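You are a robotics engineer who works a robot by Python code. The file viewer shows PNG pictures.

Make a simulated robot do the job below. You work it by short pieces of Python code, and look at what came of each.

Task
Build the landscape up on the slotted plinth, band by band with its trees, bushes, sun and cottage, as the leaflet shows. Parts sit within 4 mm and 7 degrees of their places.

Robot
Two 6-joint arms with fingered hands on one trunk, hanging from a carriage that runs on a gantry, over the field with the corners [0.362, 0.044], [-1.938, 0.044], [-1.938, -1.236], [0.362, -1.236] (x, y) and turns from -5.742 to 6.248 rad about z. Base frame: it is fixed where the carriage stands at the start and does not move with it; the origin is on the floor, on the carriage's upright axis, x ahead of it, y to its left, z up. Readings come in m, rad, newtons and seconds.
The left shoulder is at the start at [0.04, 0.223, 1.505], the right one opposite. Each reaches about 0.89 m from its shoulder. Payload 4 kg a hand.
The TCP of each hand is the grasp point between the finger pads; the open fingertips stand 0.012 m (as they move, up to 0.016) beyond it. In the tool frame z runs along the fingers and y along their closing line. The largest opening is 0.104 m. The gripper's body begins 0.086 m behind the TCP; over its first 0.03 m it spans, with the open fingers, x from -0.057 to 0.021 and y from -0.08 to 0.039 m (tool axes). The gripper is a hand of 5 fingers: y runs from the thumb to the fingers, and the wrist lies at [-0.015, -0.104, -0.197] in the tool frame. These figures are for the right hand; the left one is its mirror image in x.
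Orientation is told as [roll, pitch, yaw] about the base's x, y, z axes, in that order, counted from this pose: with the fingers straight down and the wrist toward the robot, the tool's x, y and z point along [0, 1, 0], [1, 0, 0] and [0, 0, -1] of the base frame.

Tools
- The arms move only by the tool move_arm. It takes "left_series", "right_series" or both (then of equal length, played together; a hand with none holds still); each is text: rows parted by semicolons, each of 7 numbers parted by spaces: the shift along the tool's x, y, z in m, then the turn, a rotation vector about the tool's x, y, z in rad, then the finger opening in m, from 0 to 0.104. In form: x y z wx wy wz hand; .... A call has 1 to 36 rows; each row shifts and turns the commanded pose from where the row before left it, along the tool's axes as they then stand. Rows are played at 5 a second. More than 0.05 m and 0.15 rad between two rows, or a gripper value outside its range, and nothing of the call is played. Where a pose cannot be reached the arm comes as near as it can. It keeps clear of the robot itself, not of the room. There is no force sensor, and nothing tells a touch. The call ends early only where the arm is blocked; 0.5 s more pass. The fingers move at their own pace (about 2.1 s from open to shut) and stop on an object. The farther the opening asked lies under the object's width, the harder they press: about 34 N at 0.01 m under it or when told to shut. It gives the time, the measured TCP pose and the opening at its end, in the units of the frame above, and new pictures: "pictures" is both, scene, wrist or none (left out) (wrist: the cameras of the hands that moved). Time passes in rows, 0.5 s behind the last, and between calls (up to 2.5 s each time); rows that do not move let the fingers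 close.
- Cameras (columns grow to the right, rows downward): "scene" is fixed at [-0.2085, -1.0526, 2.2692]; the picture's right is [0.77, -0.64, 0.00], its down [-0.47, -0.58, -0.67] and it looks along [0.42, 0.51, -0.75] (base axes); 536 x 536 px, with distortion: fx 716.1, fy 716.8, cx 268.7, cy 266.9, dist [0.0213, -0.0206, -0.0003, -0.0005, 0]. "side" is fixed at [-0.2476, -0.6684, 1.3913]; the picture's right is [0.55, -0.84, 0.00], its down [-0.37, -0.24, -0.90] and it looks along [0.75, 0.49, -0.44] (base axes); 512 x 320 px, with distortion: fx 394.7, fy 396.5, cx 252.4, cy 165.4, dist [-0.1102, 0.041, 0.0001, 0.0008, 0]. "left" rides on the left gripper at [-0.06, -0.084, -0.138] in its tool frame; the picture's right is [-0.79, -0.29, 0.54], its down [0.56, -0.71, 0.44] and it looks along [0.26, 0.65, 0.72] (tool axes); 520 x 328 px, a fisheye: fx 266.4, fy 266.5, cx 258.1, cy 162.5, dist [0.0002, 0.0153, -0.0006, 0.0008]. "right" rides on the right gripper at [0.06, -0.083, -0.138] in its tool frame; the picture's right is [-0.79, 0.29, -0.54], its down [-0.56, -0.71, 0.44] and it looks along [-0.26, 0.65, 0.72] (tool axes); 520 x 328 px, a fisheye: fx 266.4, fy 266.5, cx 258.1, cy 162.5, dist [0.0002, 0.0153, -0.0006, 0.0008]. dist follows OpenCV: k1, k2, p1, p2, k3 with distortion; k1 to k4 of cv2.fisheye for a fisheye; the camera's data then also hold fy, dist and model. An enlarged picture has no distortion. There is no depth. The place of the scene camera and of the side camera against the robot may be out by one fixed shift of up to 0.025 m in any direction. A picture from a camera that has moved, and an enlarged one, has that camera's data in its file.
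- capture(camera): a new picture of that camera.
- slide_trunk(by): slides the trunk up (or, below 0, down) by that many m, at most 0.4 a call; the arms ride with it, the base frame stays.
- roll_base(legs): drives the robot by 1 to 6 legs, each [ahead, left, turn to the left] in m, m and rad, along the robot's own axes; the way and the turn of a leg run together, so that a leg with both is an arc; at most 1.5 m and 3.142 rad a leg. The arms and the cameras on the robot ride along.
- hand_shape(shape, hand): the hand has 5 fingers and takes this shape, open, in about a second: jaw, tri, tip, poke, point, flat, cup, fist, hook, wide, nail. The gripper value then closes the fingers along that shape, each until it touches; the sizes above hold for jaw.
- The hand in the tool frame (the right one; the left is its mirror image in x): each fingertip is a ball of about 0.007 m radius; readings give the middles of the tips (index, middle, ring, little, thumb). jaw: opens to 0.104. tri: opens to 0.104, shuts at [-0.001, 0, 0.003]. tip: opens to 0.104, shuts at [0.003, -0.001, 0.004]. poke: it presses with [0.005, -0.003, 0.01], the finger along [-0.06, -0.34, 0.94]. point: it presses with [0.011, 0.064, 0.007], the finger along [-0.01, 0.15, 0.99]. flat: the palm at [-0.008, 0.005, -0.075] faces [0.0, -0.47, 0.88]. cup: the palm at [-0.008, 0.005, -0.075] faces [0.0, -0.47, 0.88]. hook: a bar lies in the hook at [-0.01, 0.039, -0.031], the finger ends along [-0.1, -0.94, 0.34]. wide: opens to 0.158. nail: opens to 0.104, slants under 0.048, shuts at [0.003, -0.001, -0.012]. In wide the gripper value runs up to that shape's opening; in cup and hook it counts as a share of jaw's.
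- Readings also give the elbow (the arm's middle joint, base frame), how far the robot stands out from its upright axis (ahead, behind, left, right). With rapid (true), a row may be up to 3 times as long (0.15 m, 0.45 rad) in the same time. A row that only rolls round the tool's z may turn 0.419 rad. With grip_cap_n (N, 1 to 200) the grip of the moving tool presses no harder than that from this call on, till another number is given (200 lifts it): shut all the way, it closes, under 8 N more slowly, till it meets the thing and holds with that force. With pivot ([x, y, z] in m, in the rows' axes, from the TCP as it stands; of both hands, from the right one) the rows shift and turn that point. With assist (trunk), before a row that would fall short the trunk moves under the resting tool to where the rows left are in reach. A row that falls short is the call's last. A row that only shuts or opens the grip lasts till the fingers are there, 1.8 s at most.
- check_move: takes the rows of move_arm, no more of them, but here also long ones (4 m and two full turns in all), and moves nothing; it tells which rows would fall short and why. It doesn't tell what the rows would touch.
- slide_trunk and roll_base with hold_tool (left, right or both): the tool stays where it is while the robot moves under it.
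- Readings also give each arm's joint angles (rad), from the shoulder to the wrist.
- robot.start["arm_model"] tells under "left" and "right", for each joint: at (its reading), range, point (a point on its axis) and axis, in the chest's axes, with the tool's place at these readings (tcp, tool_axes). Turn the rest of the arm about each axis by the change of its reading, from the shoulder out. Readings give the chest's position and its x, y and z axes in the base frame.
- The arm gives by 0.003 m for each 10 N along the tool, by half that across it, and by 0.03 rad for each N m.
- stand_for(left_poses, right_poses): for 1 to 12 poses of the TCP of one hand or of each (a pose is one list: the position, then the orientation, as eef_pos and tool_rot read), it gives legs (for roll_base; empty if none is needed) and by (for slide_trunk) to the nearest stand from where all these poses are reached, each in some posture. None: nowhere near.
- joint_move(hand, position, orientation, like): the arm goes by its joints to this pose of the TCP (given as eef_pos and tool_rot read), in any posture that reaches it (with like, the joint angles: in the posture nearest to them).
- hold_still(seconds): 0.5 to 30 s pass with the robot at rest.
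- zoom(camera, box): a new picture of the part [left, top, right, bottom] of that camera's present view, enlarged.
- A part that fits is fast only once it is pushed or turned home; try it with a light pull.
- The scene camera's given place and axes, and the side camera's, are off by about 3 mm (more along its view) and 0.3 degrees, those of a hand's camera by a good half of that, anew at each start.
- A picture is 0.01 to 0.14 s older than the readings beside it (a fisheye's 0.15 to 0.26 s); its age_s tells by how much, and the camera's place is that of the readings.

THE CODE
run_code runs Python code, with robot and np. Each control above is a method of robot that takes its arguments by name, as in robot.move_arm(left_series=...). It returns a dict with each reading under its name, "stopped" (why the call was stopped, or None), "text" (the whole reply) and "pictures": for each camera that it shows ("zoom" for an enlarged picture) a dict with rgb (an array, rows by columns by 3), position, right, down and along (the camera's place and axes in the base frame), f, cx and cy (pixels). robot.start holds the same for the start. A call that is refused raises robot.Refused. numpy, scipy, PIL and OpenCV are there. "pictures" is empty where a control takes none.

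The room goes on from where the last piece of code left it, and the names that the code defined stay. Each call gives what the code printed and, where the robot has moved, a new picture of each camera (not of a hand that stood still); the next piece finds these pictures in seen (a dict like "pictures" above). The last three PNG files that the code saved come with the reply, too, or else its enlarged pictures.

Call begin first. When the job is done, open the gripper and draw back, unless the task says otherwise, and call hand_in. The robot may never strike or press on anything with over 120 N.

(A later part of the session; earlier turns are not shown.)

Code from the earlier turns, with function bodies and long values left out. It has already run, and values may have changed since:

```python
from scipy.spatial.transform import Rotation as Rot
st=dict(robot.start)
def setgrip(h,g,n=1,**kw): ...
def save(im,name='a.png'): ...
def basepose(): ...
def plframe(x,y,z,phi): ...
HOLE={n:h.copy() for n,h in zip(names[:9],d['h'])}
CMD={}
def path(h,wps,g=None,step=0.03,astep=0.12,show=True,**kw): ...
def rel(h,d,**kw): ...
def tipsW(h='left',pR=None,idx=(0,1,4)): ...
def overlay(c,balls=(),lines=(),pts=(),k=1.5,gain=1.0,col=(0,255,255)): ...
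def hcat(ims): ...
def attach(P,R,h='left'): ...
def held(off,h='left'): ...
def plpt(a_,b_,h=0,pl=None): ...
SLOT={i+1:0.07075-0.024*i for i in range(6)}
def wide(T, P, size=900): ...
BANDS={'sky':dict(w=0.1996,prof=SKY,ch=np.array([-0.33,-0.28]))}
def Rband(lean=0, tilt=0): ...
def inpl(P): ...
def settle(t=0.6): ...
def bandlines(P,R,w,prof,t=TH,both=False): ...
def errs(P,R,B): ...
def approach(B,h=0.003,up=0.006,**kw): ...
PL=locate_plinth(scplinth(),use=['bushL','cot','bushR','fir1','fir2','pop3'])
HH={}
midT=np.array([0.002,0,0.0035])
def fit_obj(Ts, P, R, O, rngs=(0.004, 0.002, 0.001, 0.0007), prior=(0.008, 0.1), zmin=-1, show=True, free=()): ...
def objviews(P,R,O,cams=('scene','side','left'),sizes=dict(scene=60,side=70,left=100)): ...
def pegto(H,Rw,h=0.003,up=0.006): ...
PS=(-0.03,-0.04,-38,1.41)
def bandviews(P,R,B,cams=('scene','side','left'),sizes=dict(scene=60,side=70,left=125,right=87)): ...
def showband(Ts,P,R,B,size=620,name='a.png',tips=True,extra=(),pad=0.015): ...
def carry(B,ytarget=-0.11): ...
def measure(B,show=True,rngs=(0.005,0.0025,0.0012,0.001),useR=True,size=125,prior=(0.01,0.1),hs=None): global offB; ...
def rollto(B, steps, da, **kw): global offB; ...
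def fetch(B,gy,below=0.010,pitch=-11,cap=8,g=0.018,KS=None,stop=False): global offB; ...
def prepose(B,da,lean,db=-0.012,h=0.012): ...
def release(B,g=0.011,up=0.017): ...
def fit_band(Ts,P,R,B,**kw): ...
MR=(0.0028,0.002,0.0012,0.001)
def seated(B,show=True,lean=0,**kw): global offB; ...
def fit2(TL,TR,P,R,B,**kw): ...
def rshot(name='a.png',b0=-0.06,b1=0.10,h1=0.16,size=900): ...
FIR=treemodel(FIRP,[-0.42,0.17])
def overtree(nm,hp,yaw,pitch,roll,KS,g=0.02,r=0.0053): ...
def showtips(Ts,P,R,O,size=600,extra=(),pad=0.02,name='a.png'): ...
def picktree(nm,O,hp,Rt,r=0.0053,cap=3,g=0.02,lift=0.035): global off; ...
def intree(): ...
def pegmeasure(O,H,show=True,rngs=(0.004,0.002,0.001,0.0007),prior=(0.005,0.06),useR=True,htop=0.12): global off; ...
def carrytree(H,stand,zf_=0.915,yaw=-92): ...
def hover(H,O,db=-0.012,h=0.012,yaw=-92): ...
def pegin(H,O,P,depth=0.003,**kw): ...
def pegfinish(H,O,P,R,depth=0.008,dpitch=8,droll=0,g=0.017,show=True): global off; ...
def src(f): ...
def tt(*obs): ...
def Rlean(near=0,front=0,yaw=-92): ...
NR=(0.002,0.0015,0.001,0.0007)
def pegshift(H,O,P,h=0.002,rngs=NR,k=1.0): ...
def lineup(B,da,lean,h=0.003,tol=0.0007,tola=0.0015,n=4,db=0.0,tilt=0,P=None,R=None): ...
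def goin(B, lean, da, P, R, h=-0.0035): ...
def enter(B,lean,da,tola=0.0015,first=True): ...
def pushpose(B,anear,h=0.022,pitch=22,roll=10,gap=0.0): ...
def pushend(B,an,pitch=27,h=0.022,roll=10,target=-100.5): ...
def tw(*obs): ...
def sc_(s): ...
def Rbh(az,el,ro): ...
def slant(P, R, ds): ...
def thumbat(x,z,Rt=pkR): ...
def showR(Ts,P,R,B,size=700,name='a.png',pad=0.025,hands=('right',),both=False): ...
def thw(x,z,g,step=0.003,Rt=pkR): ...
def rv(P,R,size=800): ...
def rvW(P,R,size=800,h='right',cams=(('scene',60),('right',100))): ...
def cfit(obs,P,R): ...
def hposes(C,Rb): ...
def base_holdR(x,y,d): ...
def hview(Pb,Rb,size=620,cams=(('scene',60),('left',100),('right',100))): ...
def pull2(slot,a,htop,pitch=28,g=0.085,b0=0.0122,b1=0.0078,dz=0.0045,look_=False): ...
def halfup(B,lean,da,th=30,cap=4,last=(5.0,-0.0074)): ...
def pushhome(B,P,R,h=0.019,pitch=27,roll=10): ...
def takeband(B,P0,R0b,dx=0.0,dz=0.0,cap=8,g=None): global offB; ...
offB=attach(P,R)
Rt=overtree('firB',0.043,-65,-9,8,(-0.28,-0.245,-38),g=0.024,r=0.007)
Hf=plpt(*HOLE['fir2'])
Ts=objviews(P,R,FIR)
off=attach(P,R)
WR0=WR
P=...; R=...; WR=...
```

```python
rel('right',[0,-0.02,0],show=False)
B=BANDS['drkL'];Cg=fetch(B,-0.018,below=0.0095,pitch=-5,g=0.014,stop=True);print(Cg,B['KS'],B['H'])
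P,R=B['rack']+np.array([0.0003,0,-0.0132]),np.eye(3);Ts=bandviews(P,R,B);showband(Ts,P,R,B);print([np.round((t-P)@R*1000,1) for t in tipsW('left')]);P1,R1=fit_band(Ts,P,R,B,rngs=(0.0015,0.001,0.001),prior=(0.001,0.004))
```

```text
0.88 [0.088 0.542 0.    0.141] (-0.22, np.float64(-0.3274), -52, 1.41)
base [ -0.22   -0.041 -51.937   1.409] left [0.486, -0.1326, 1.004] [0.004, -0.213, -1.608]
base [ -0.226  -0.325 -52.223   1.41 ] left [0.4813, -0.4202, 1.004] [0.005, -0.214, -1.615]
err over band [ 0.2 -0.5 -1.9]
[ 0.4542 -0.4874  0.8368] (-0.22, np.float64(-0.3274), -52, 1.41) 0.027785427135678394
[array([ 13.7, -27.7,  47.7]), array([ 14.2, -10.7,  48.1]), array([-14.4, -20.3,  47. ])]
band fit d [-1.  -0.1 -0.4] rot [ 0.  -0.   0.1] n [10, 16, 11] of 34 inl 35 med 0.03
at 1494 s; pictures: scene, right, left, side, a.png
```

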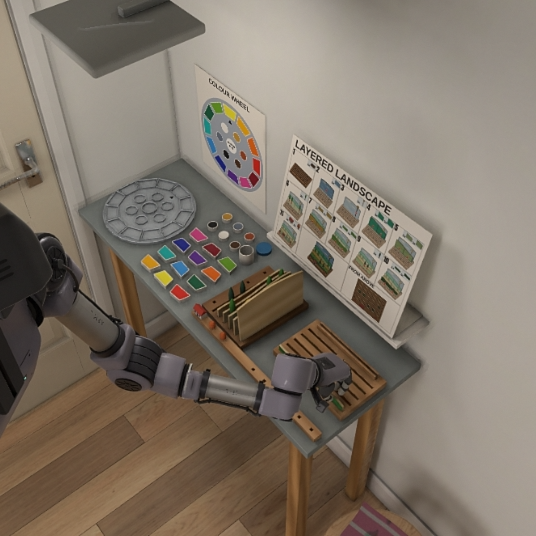

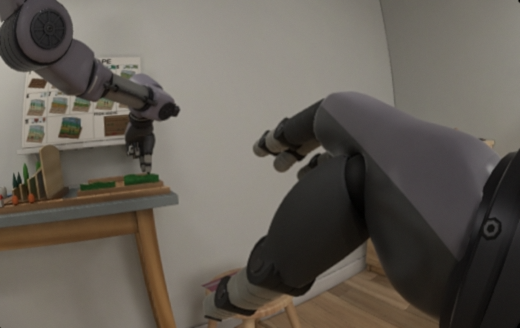

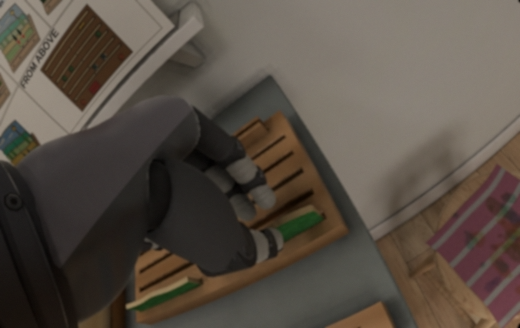

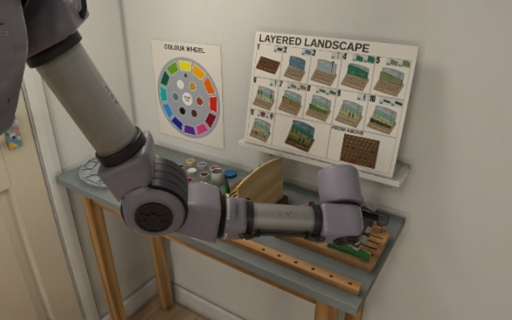

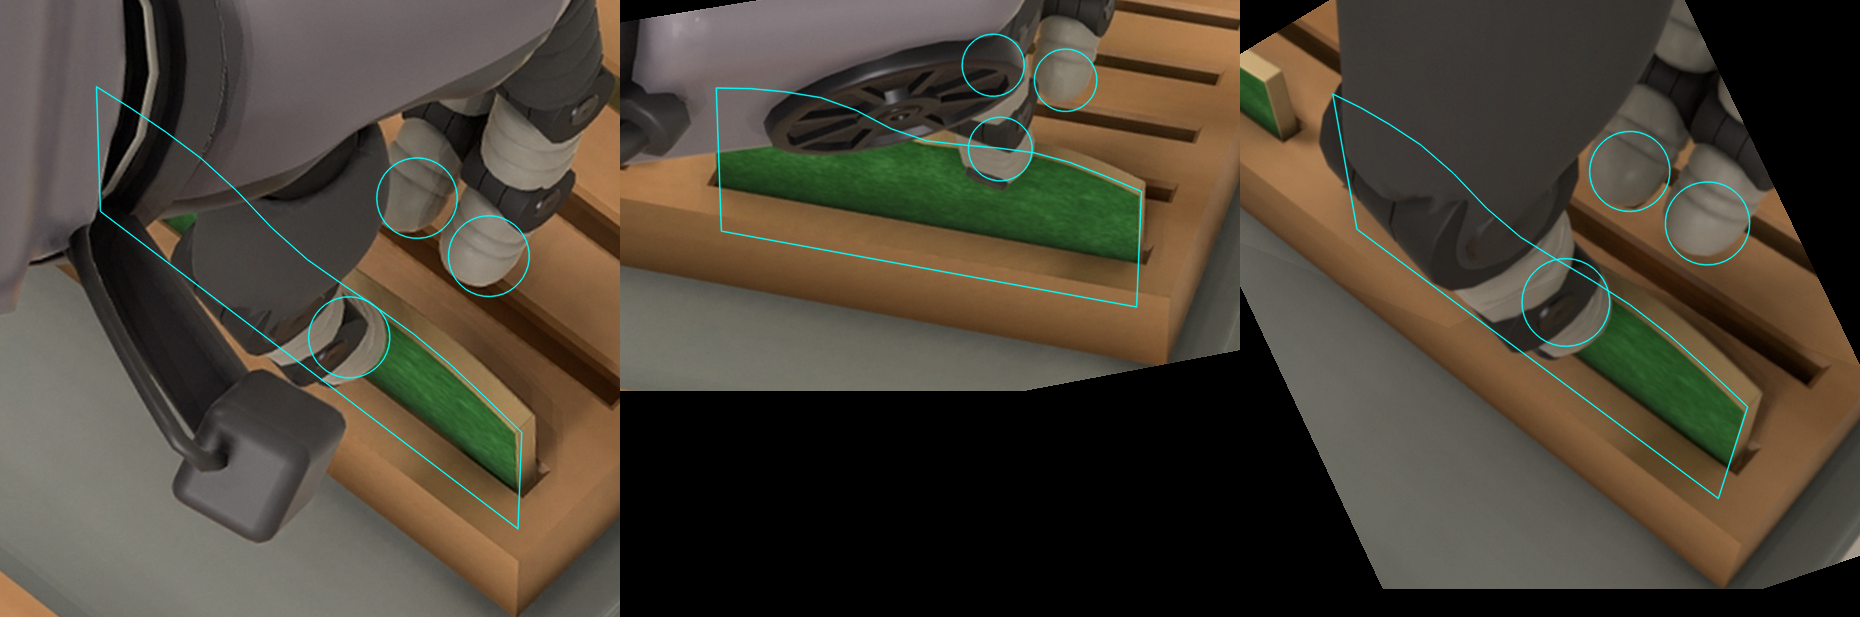

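```python
P,R=takeband(B,P1,np.eye(3),dx=0.0)
```

```text
tips [array([ 13.4, -26.9,  28.9]), array([13.9, -9.9, 29.4]), array([-14.8, -19.5,  28.2])]
tips [array([  8.1, -25.9,  28.6]), array([ 8.6, -9.1, 29.3]), array([ -7.7, -19.7,  29.2])]
band fit d [ 0.1  0.2 -0.8] rot [-1.3  1.2  0.8] n [24, 52, 49] of 64 inl 116 med 0.11
pinch in band mm [ -0.6 -18.6  29.5] tilt 5.2 inplane 1.2 yaw 0.9 [[-0.0063, 0.0081, 0.004], [0.0105, 0.0087, 0.0033], [0.0273, -0.0048, -0.066], [0.0422, -0.0074, -0.0713], [-0.0004, -0.0082, 0.0028]]
at 1504 s; pictures: scene, left, side, a.png
```

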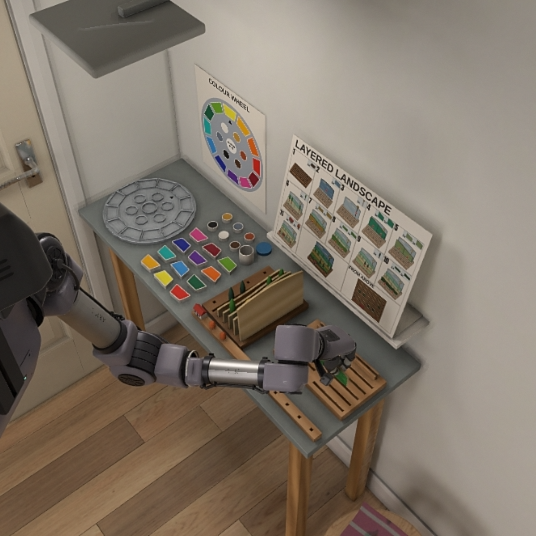

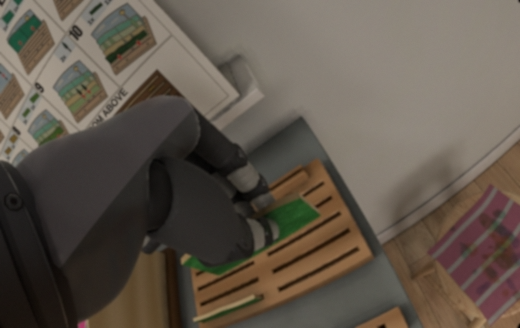

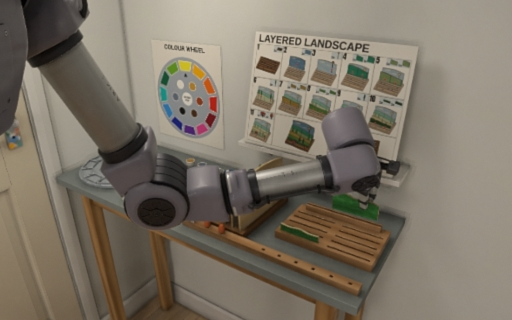

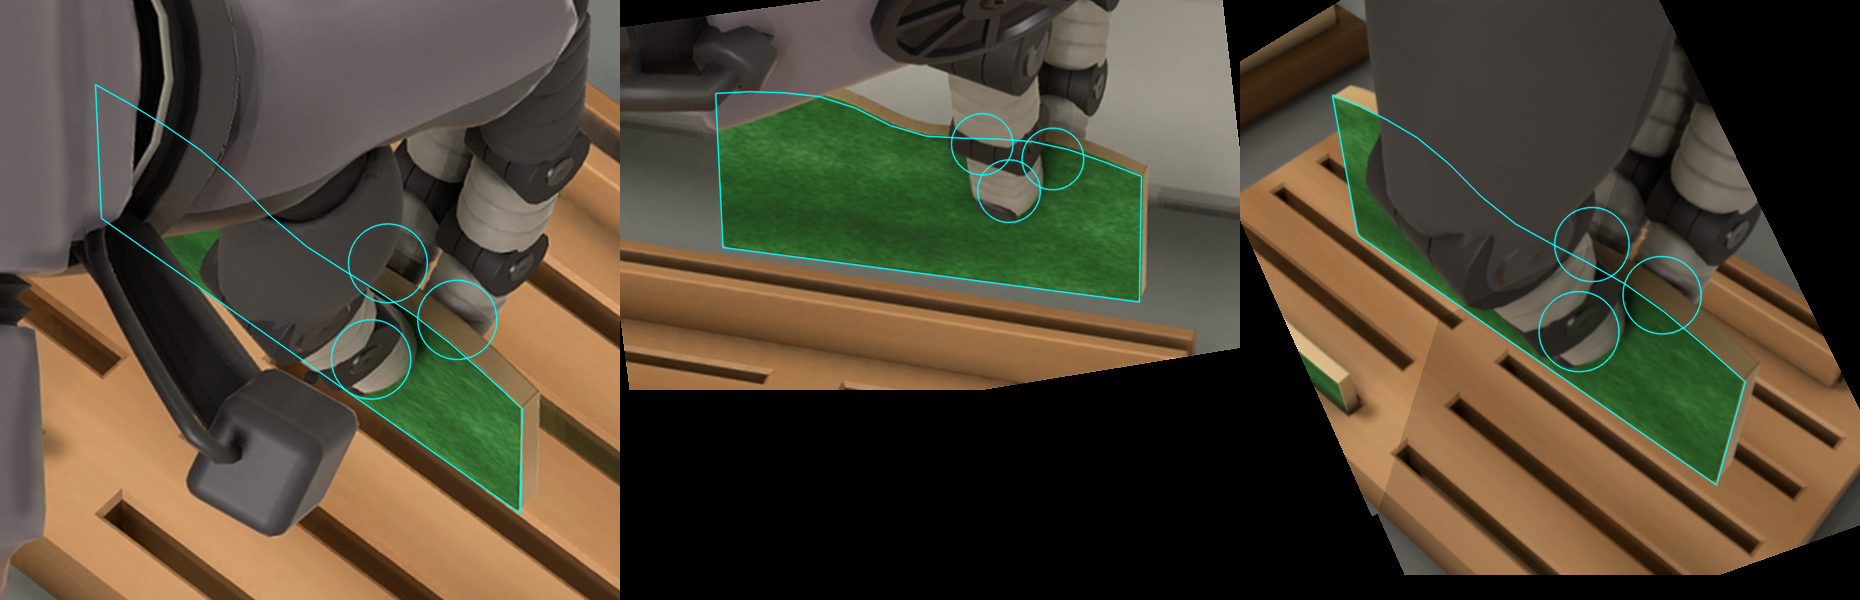

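```python
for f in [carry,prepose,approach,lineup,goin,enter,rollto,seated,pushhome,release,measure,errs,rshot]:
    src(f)
print(offB)
print({k:v for k,v in B.items() if np.size(v)<12})
```

```text
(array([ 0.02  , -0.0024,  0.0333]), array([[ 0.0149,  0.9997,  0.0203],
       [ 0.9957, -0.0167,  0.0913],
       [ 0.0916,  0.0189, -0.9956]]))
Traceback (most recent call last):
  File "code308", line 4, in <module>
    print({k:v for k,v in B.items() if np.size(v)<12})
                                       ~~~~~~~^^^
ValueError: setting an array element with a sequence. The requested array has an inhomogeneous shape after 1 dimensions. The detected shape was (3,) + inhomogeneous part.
at 1504 s; pictures: none, as the robot has not moved
```

```python
print(B['a'],B['w'],B['H'],B['prof'][::3] if len(B['prof'])>12 else B['prof'])
carry(B); P,R=prepose(B,0.003,10); print(robot.start is not None, basepose())
```

```text
-0.0502 0.0995 0.027785427135678394 [26.2, 28.599999999999998, 21.7, 23.599999999999998, 18.099999999999998]
left at [ 0.4672 -0.4495  1.0039] meas-cmd [-0.8  0.7  0.7] [-0.04 -0.39 -0.  ] open 0.0028
base [ -0.23    0.017 -52.304   1.41 ] left [0.4654, -0.1088, 1.0038] [0.004, -0.176, -1.606]
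base [ -0.033  -0.042 -38.251   1.41 ] left [0.4596, -0.1127, 0.9628] [0.006, -0.174, -1.608]
fit2 d [-1.8  2.5 -0.6] rot [-0.8  2.3  3. ] n [50, 46] med 0.06 0.14 
  lower corners (a, b-slot, h) mm: far [-94.9 -15.2   9.7] near [ 4.4 -9.9 13.8] lean 12.6 tilt -2.3
   pinch in band mm [  0.2 -17.6  29.1] tilt 2.6 inplane 2.8 yaw 4.4 hand pitch 15.4
True (np.float64(-0.0331), np.float64(-0.0424), np.float64(-0.6676036725485703), np.float64(1.4097))
at 1524 s; pictures: scene, right, left, side, a.png
```

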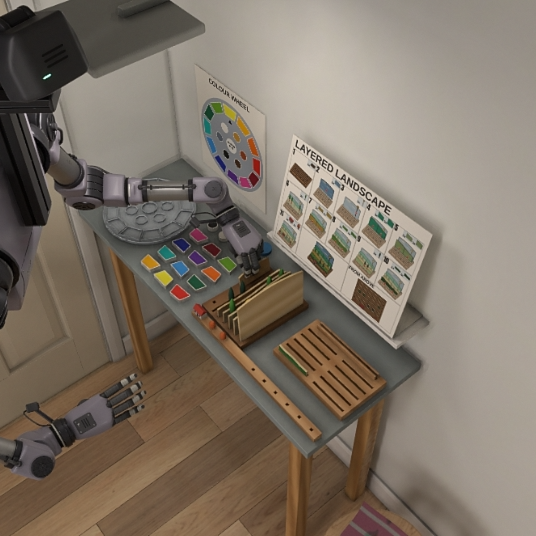

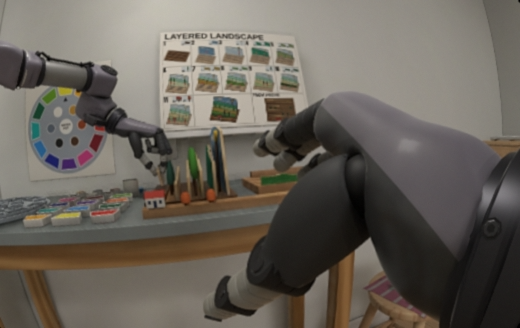

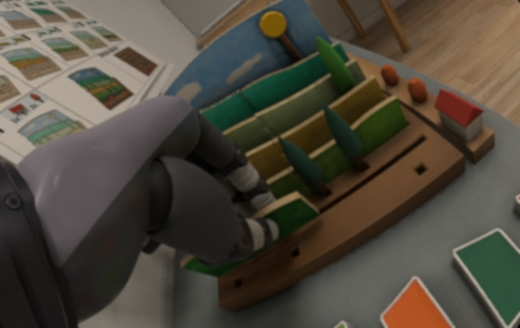

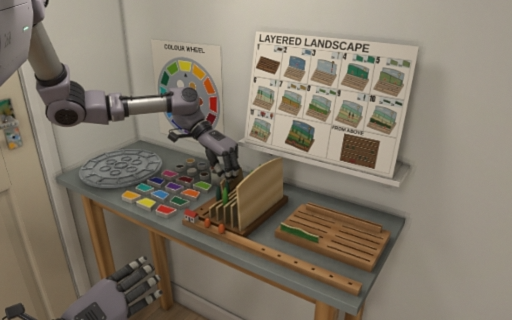

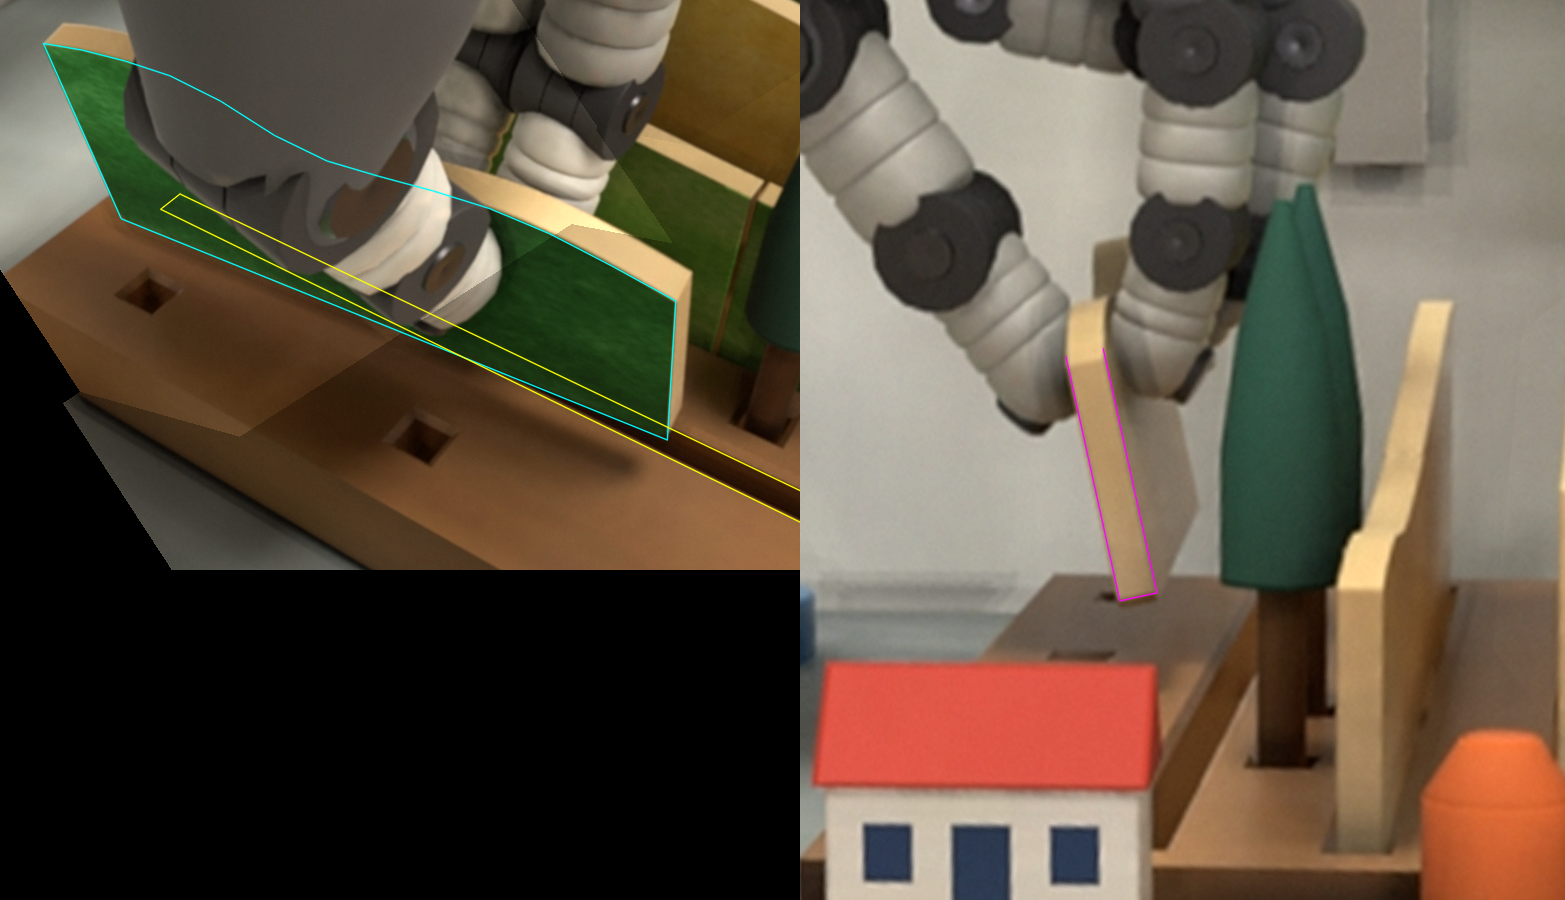

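```python
approach(B,h=0.004,da=0.003,lean=10);measure(B,rngs=MR,show=False)
P,R=lineup(B,0.0025,10,n=4);print(np.round(np.array(errs(P,R,B))*1000,2))
print([np.round(inpl(t)-[0,SLOT[6]*1000,0],1) for t in tipsW('left')], SLOT)
```

```text
fit2 d [ 1.1 -0.1  0.8] rot [-3.7 -1.8  0.2] n [50, 40] med 0.03 0.13 
  lower corners (a, b-slot, h) mm: far [-98.1  -0.7   6.4] near [ 1.4 -0.4  3.1] lean 9.7 tilt 1.9
   pinch in band mm [  0.5 -17.8  28.9] tilt 3.1 inplane 0.9 yaw 4.2 hand pitch 12.4
fit2 d [-1.1 -0.5 -0.7] rot [-3.3  1.7 -0.8] n [50, 48] med 0.05 0.24 
  lower corners (a, b-slot, h) mm: far [-96.3   0.7   1.6] near [ 3.2 -0.5  2.9] lean 9.0 tilt -0.8
   pinch in band mm [  0.4 -17.5  29.1] tilt 3.7 inplane 2.5 yaw 3.7 hand pitch 12.9
fit2 d [ 1.7  1.2 -0.2] rot [-1.9 -1.2  1.5] n [50, 52] med 0.06 0.36 
  lower corners (a, b-slot, h) mm: far [-99.1  -2.    3.8] near [0.3 0.  2.1] lean 6.8 tilt 1.0
   pinch in band mm [ -0.1 -18.4  29.5] tilt 6.0 inplane 1.2 yaw 4.9 hand pitch 12.6
fit2 d [-1.4 -0.7 -0.4] rot [-1.8  1.9 -1.5] n [50, 39] med 0.04 0.25 
  lower corners (a, b-slot, h) mm: far [-96.1   2.4   1.1] near [ 3.3 -0.3  4.2] lean 11.8 tilt -1.8
   pinch in band mm [  0.2 -18.2  29.5] tilt 3.9 inplane 3.1 yaw 3.8 hand pitch 15.9
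fit2 d [2.3 1.  0.6] rot [-3.7 -3.1  1.2] n [49, 45] med 0.06 0.35 
  lower corners (a, b-slot, h) mm: far [-99.7  -2.    6.5] near [-0.3  0.2  1. ] lean 9.5 tilt 3.2
   pinch in band mm [  0.5 -18.8  29.8] tilt 4.6 inplane -0.2 yaw 4.5 hand pitch 14.2
[ 0.2  -1.98  0.23]
[array([-21.4,   2.9,  31.4]), array([-37.2,   2.1,  33.6]), array([-28.3, -12.7,  30. ])] {1: 0.07075, 2: 0.04674999999999999, 3: 0.022749999999999992, 4: -0.001250000000000015, 5: -0.02525000000000001, 6: -0.04925}
at 1543 s; pictures: scene, left, side, a.png
```

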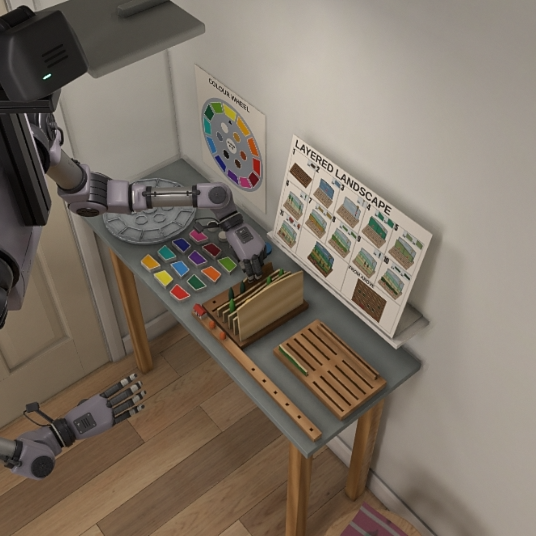

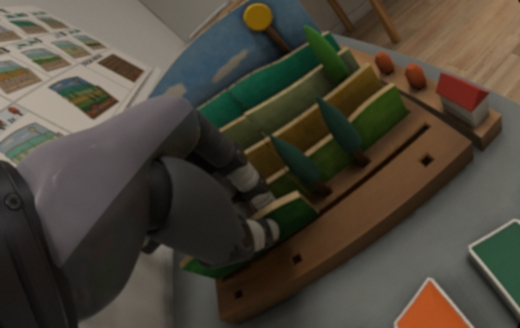

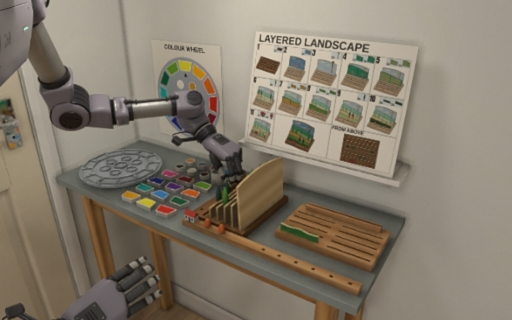

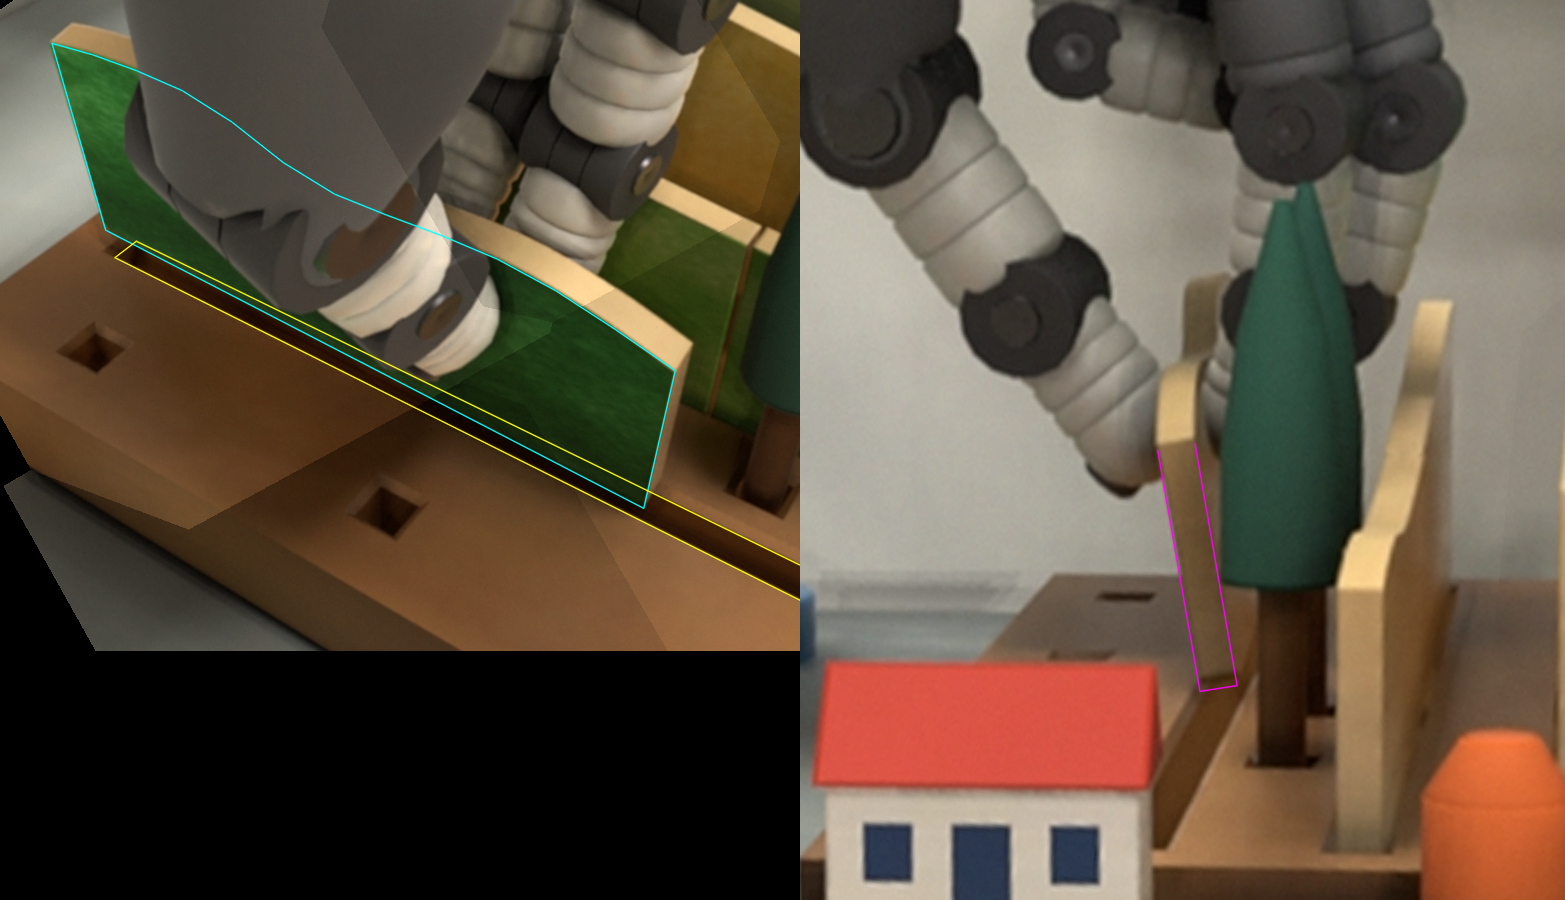

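```python
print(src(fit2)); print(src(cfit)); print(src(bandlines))
def rover(P,R,B,name='a.png',size=1100):
    bb=SLOT[B['slot']];GR=np.array([plpt(0.0,bb+d_,h_) for d_ in(-0.025,0.025) for h_ in(-0.005,0.06)])
    Ls=bandlines(P,R,B['w'],B['prof'],both=True)
    im=overlay(wide(B['TR'],GR,size),lines=[(Ls[0],(0,255,255)),(Ls[1],(255,0,255))],k=1,gain=1.5)
    im0=overlay(wide(B['TR'],GR,size),lines=[],k=1,gain=1.5)
    save(hcat([im,im0]),name)
rover(P,R,B,size=950)
```

```text
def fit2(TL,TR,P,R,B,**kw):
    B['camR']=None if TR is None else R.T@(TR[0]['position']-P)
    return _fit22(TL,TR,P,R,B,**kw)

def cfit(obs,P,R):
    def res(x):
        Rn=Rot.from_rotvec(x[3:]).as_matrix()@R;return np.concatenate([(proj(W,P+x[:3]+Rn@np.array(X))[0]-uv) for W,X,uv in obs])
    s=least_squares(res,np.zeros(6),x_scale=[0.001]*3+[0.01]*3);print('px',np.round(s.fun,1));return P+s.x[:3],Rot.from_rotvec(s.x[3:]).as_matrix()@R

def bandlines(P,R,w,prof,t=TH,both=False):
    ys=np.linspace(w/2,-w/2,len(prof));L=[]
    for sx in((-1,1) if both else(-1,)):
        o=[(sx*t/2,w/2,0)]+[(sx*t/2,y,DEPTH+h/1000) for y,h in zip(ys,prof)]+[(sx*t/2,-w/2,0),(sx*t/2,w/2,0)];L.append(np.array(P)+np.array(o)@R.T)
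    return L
at 1543 s; pictures: a.png
```

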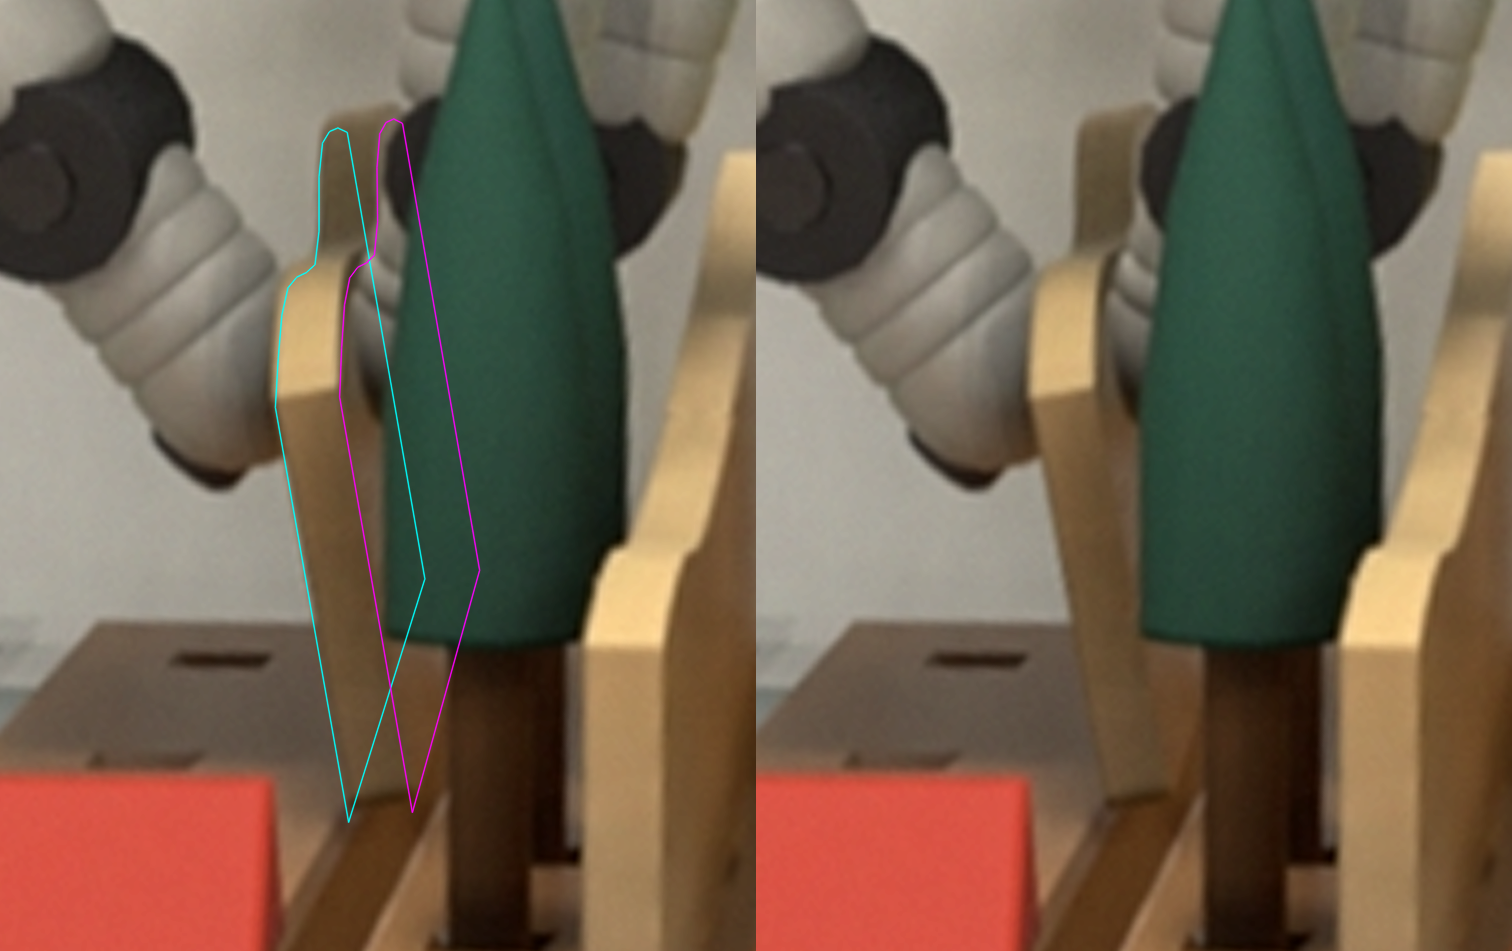

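```python
def tweak(B,P,R,da,lean,h,gain=0.45,tilt=0,db=0,show=True):
    O_,A_,B_=plframe(*PL);Rw=Rband(lean,tilt);rv=Rot.from_matrix(Rw@R.T).as_rotvec()*gain
    # turn about the pinch, shift by what is left once the whole turn has come about
    p,Rt=CMD['left'];pc=p+Rt@midT;Pn=pc+Rw@R.T@(P-pc);d=plpt(B['a']+da,SLOT[B['slot']]+db,h)-Pn
    Rn=Rot.from_rotvec(rv).as_matrix()@Rt;pn=pc+d-Rn@midT
    path('left',[(pn+[0,0,0.0015],Rn,None,0.003),(pn,Rn,None,0.003)],astep=0.03,show=False);settle()
    return measure(B,rngs=(0.004,0.002,0.0012,0.001),show=show)
P,R=tweak(B,P,R,0.002,10,0.0035)
```

```text
fit2 d [-2.1 -1.2  0.3] rot [-3.4  2.1 -1.6] n [48, 46] med 0.05 0.22 
  lower corners (a, b-slot, h) mm: far [-96.8   1.1   4. ] near [ 2.7 -0.3  4.5] lean 11.2 tilt -0.3
   pinch in band mm [  0.8 -17.9  28.9] tilt 3.0 inplane 2.0 yaw 3.4 hand pitch 14.4
at 1546 s; pictures: scene, side, a.png
```

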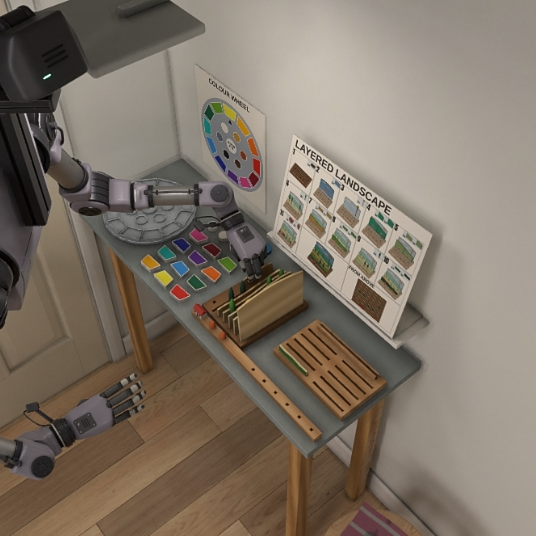

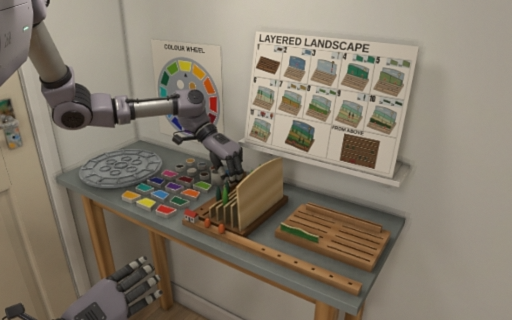

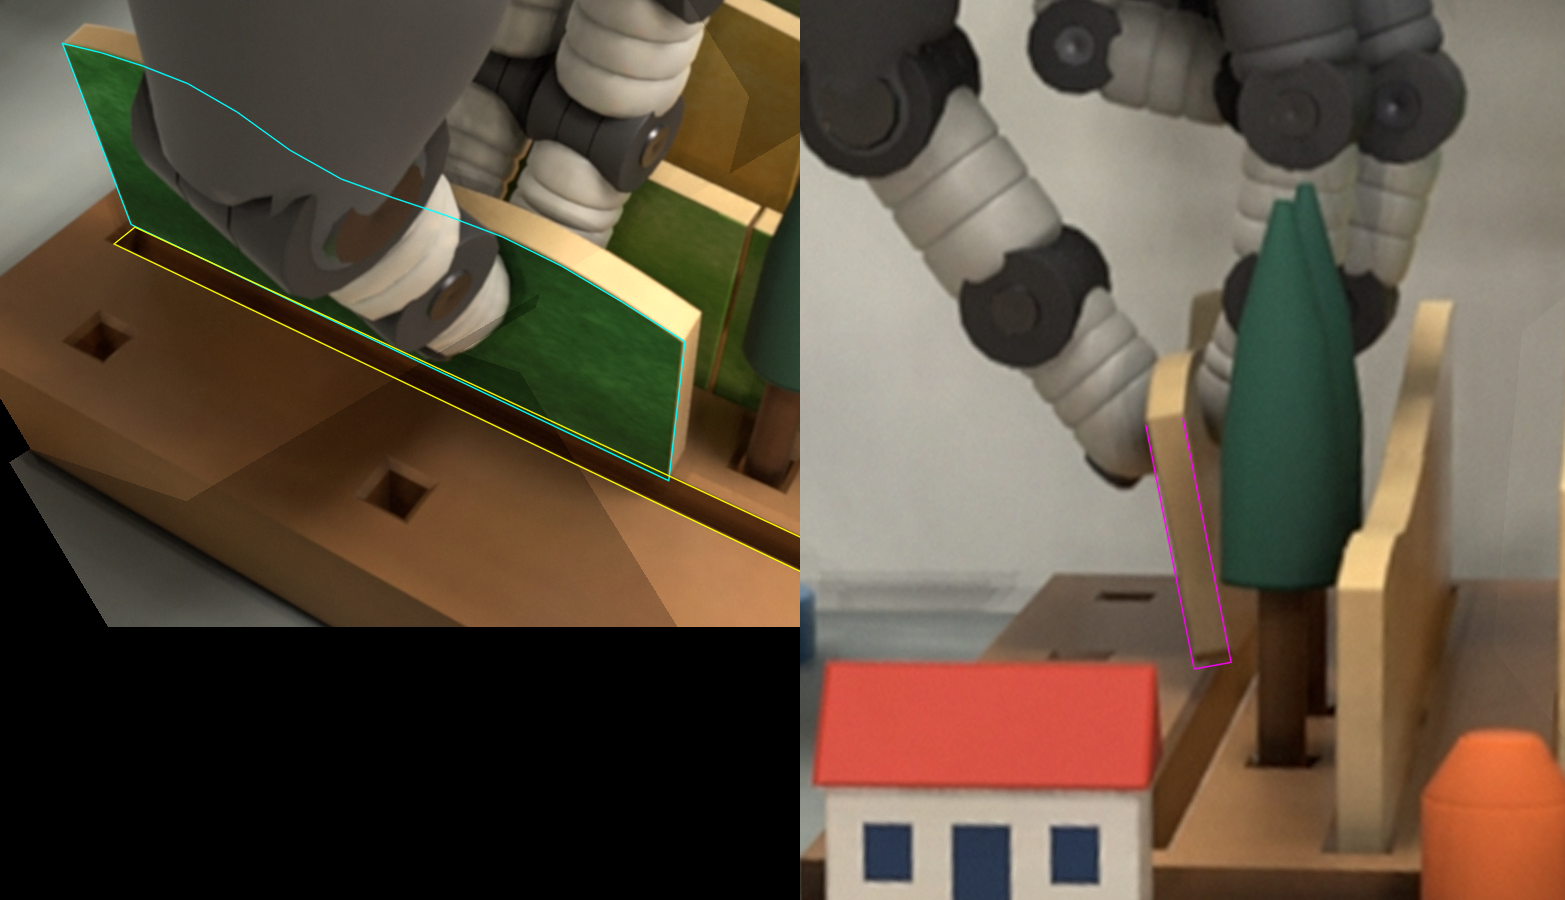

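```python
P,R=goin(B,10,0.002,P,R,h=-0.0035)
```

```text
fit2 d [-0.9  0.7 -0.7] rot [-0.2  0.5  0.8] n [24, 42] med 0.04 0.08 
  lower corners (a, b-slot, h) mm: far [-95.9   0.7  -4.7] near [ 3.6  0.7 -3.3] lean 12.3 tilt -0.8
   pinch in band mm [  0.6 -17.1  29.4] tilt 1.9 inplane 2.2 yaw 4.4 hand pitch 14.4
at 1551 s; pictures: scene, left, side, a.png
```

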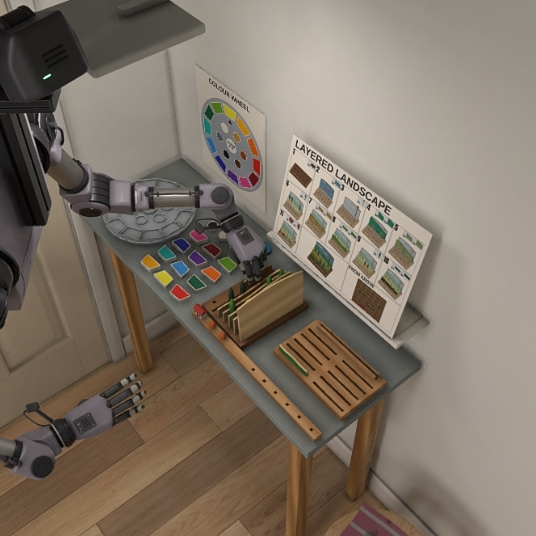

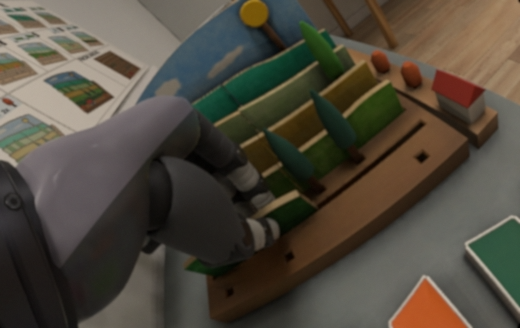

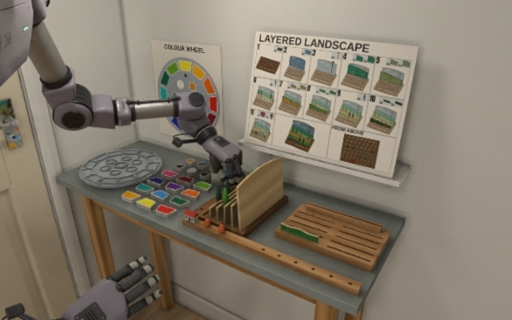

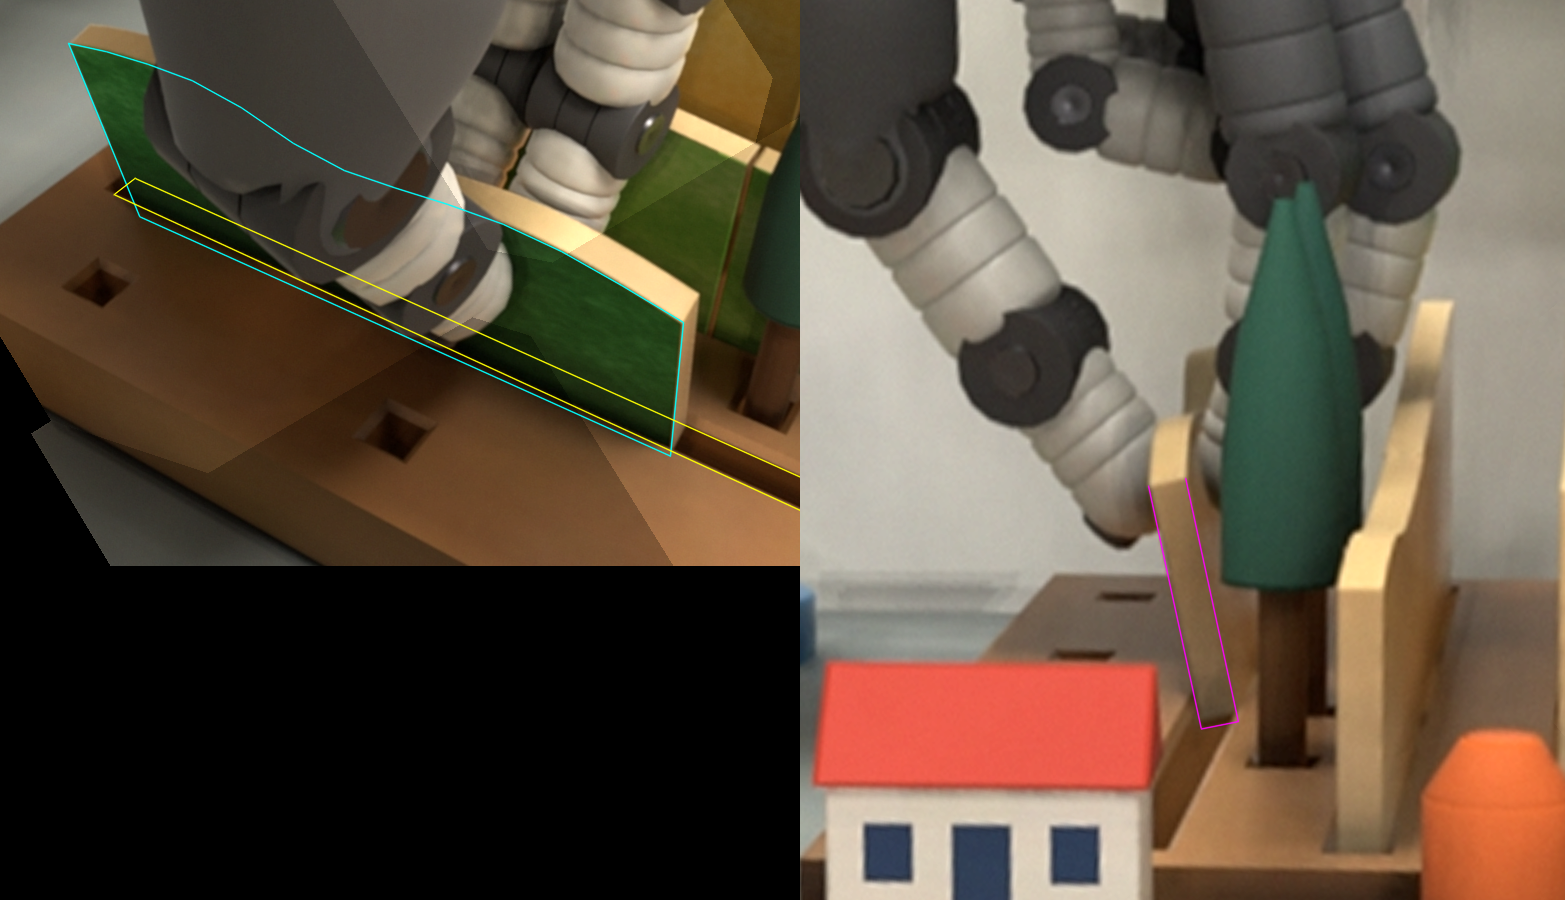

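```python
da=0.0035
rollto(B,[(9.5,19,-0.0050),(7.5,23,-0.0063),(5.5,27,-0.0078)],da,grip_cap_n=3)
P,R=measure(B,rngs=MR)
```

```text
fit2 d [0.1 0.2 1.6] rot [-1.6 -0.3  0.4] n [23, 32] med 0.04 0.13 
  lower corners (a, b-slot, h) mm: far [-96.5   0.2  -5.9] near [ 3.   0.9 -6.4] lean 7.9 tilt 0.3
   pinch in band mm [  0.9 -17.   28.1] tilt 19.1 inplane 3.1 yaw 3.8 hand pitch 26.9
at 1556 s; pictures: scene, left, side, a.png
```

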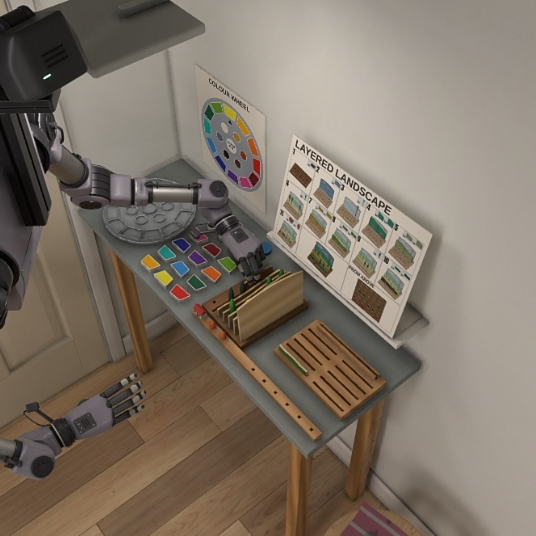

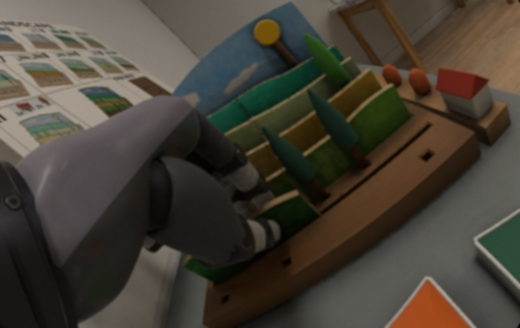

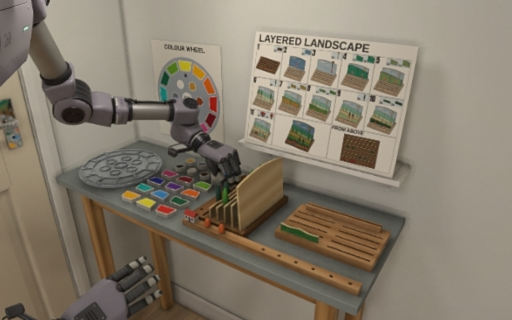

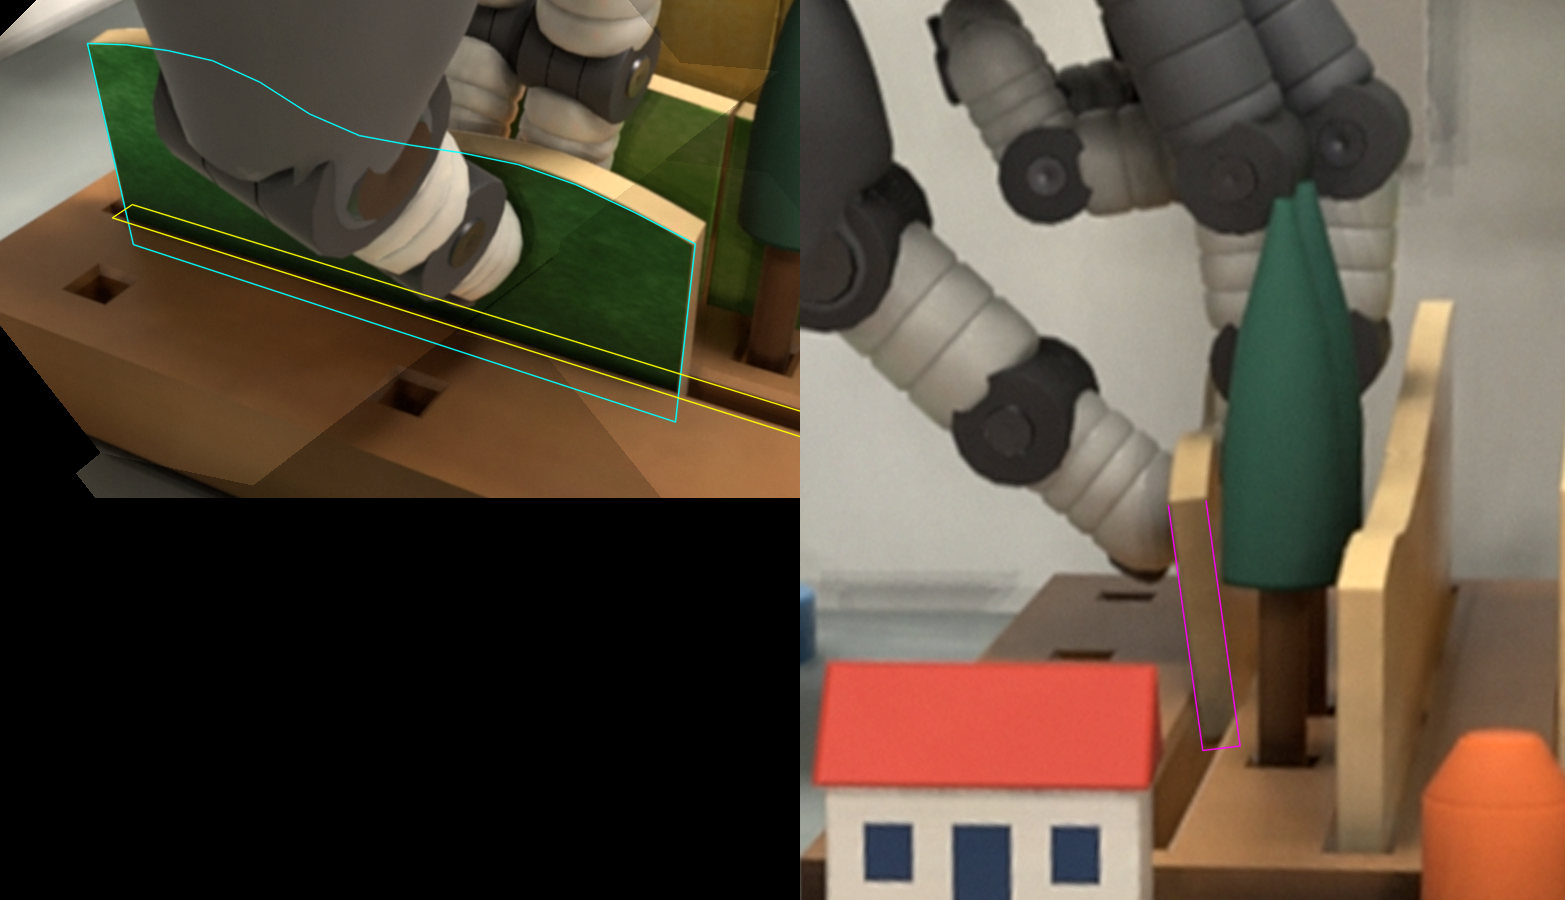

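```python
O_,A_,B_=plframe(*PL)
rel('left',B_*0.0008+[0,0,-0.0012],step=0.002,show=False);settle(0.5)
setgrip('left',0.0105,n=3);settle(0.5)
B['da']=0.0035
P,R=seated(B,lean=0.5)
```

```text
fit2 d [-0.4 -0.2  0.1] rot [-2.2  0.3  0. ] n [20, 31] med 0.04 0.22 
  lower corners (a, b-slot, h) mm: far [-96.    0.4 -12.1] near [  3.5   0.4 -11.8] lean 2.7 tilt -0.2
   pinch in band mm [ -0.3 -16.8  32.4] tilt 24.2 inplane 3.9 yaw 3.2 hand pitch 26.9
at 1562 s; pictures: scene, left, side, a.png
```

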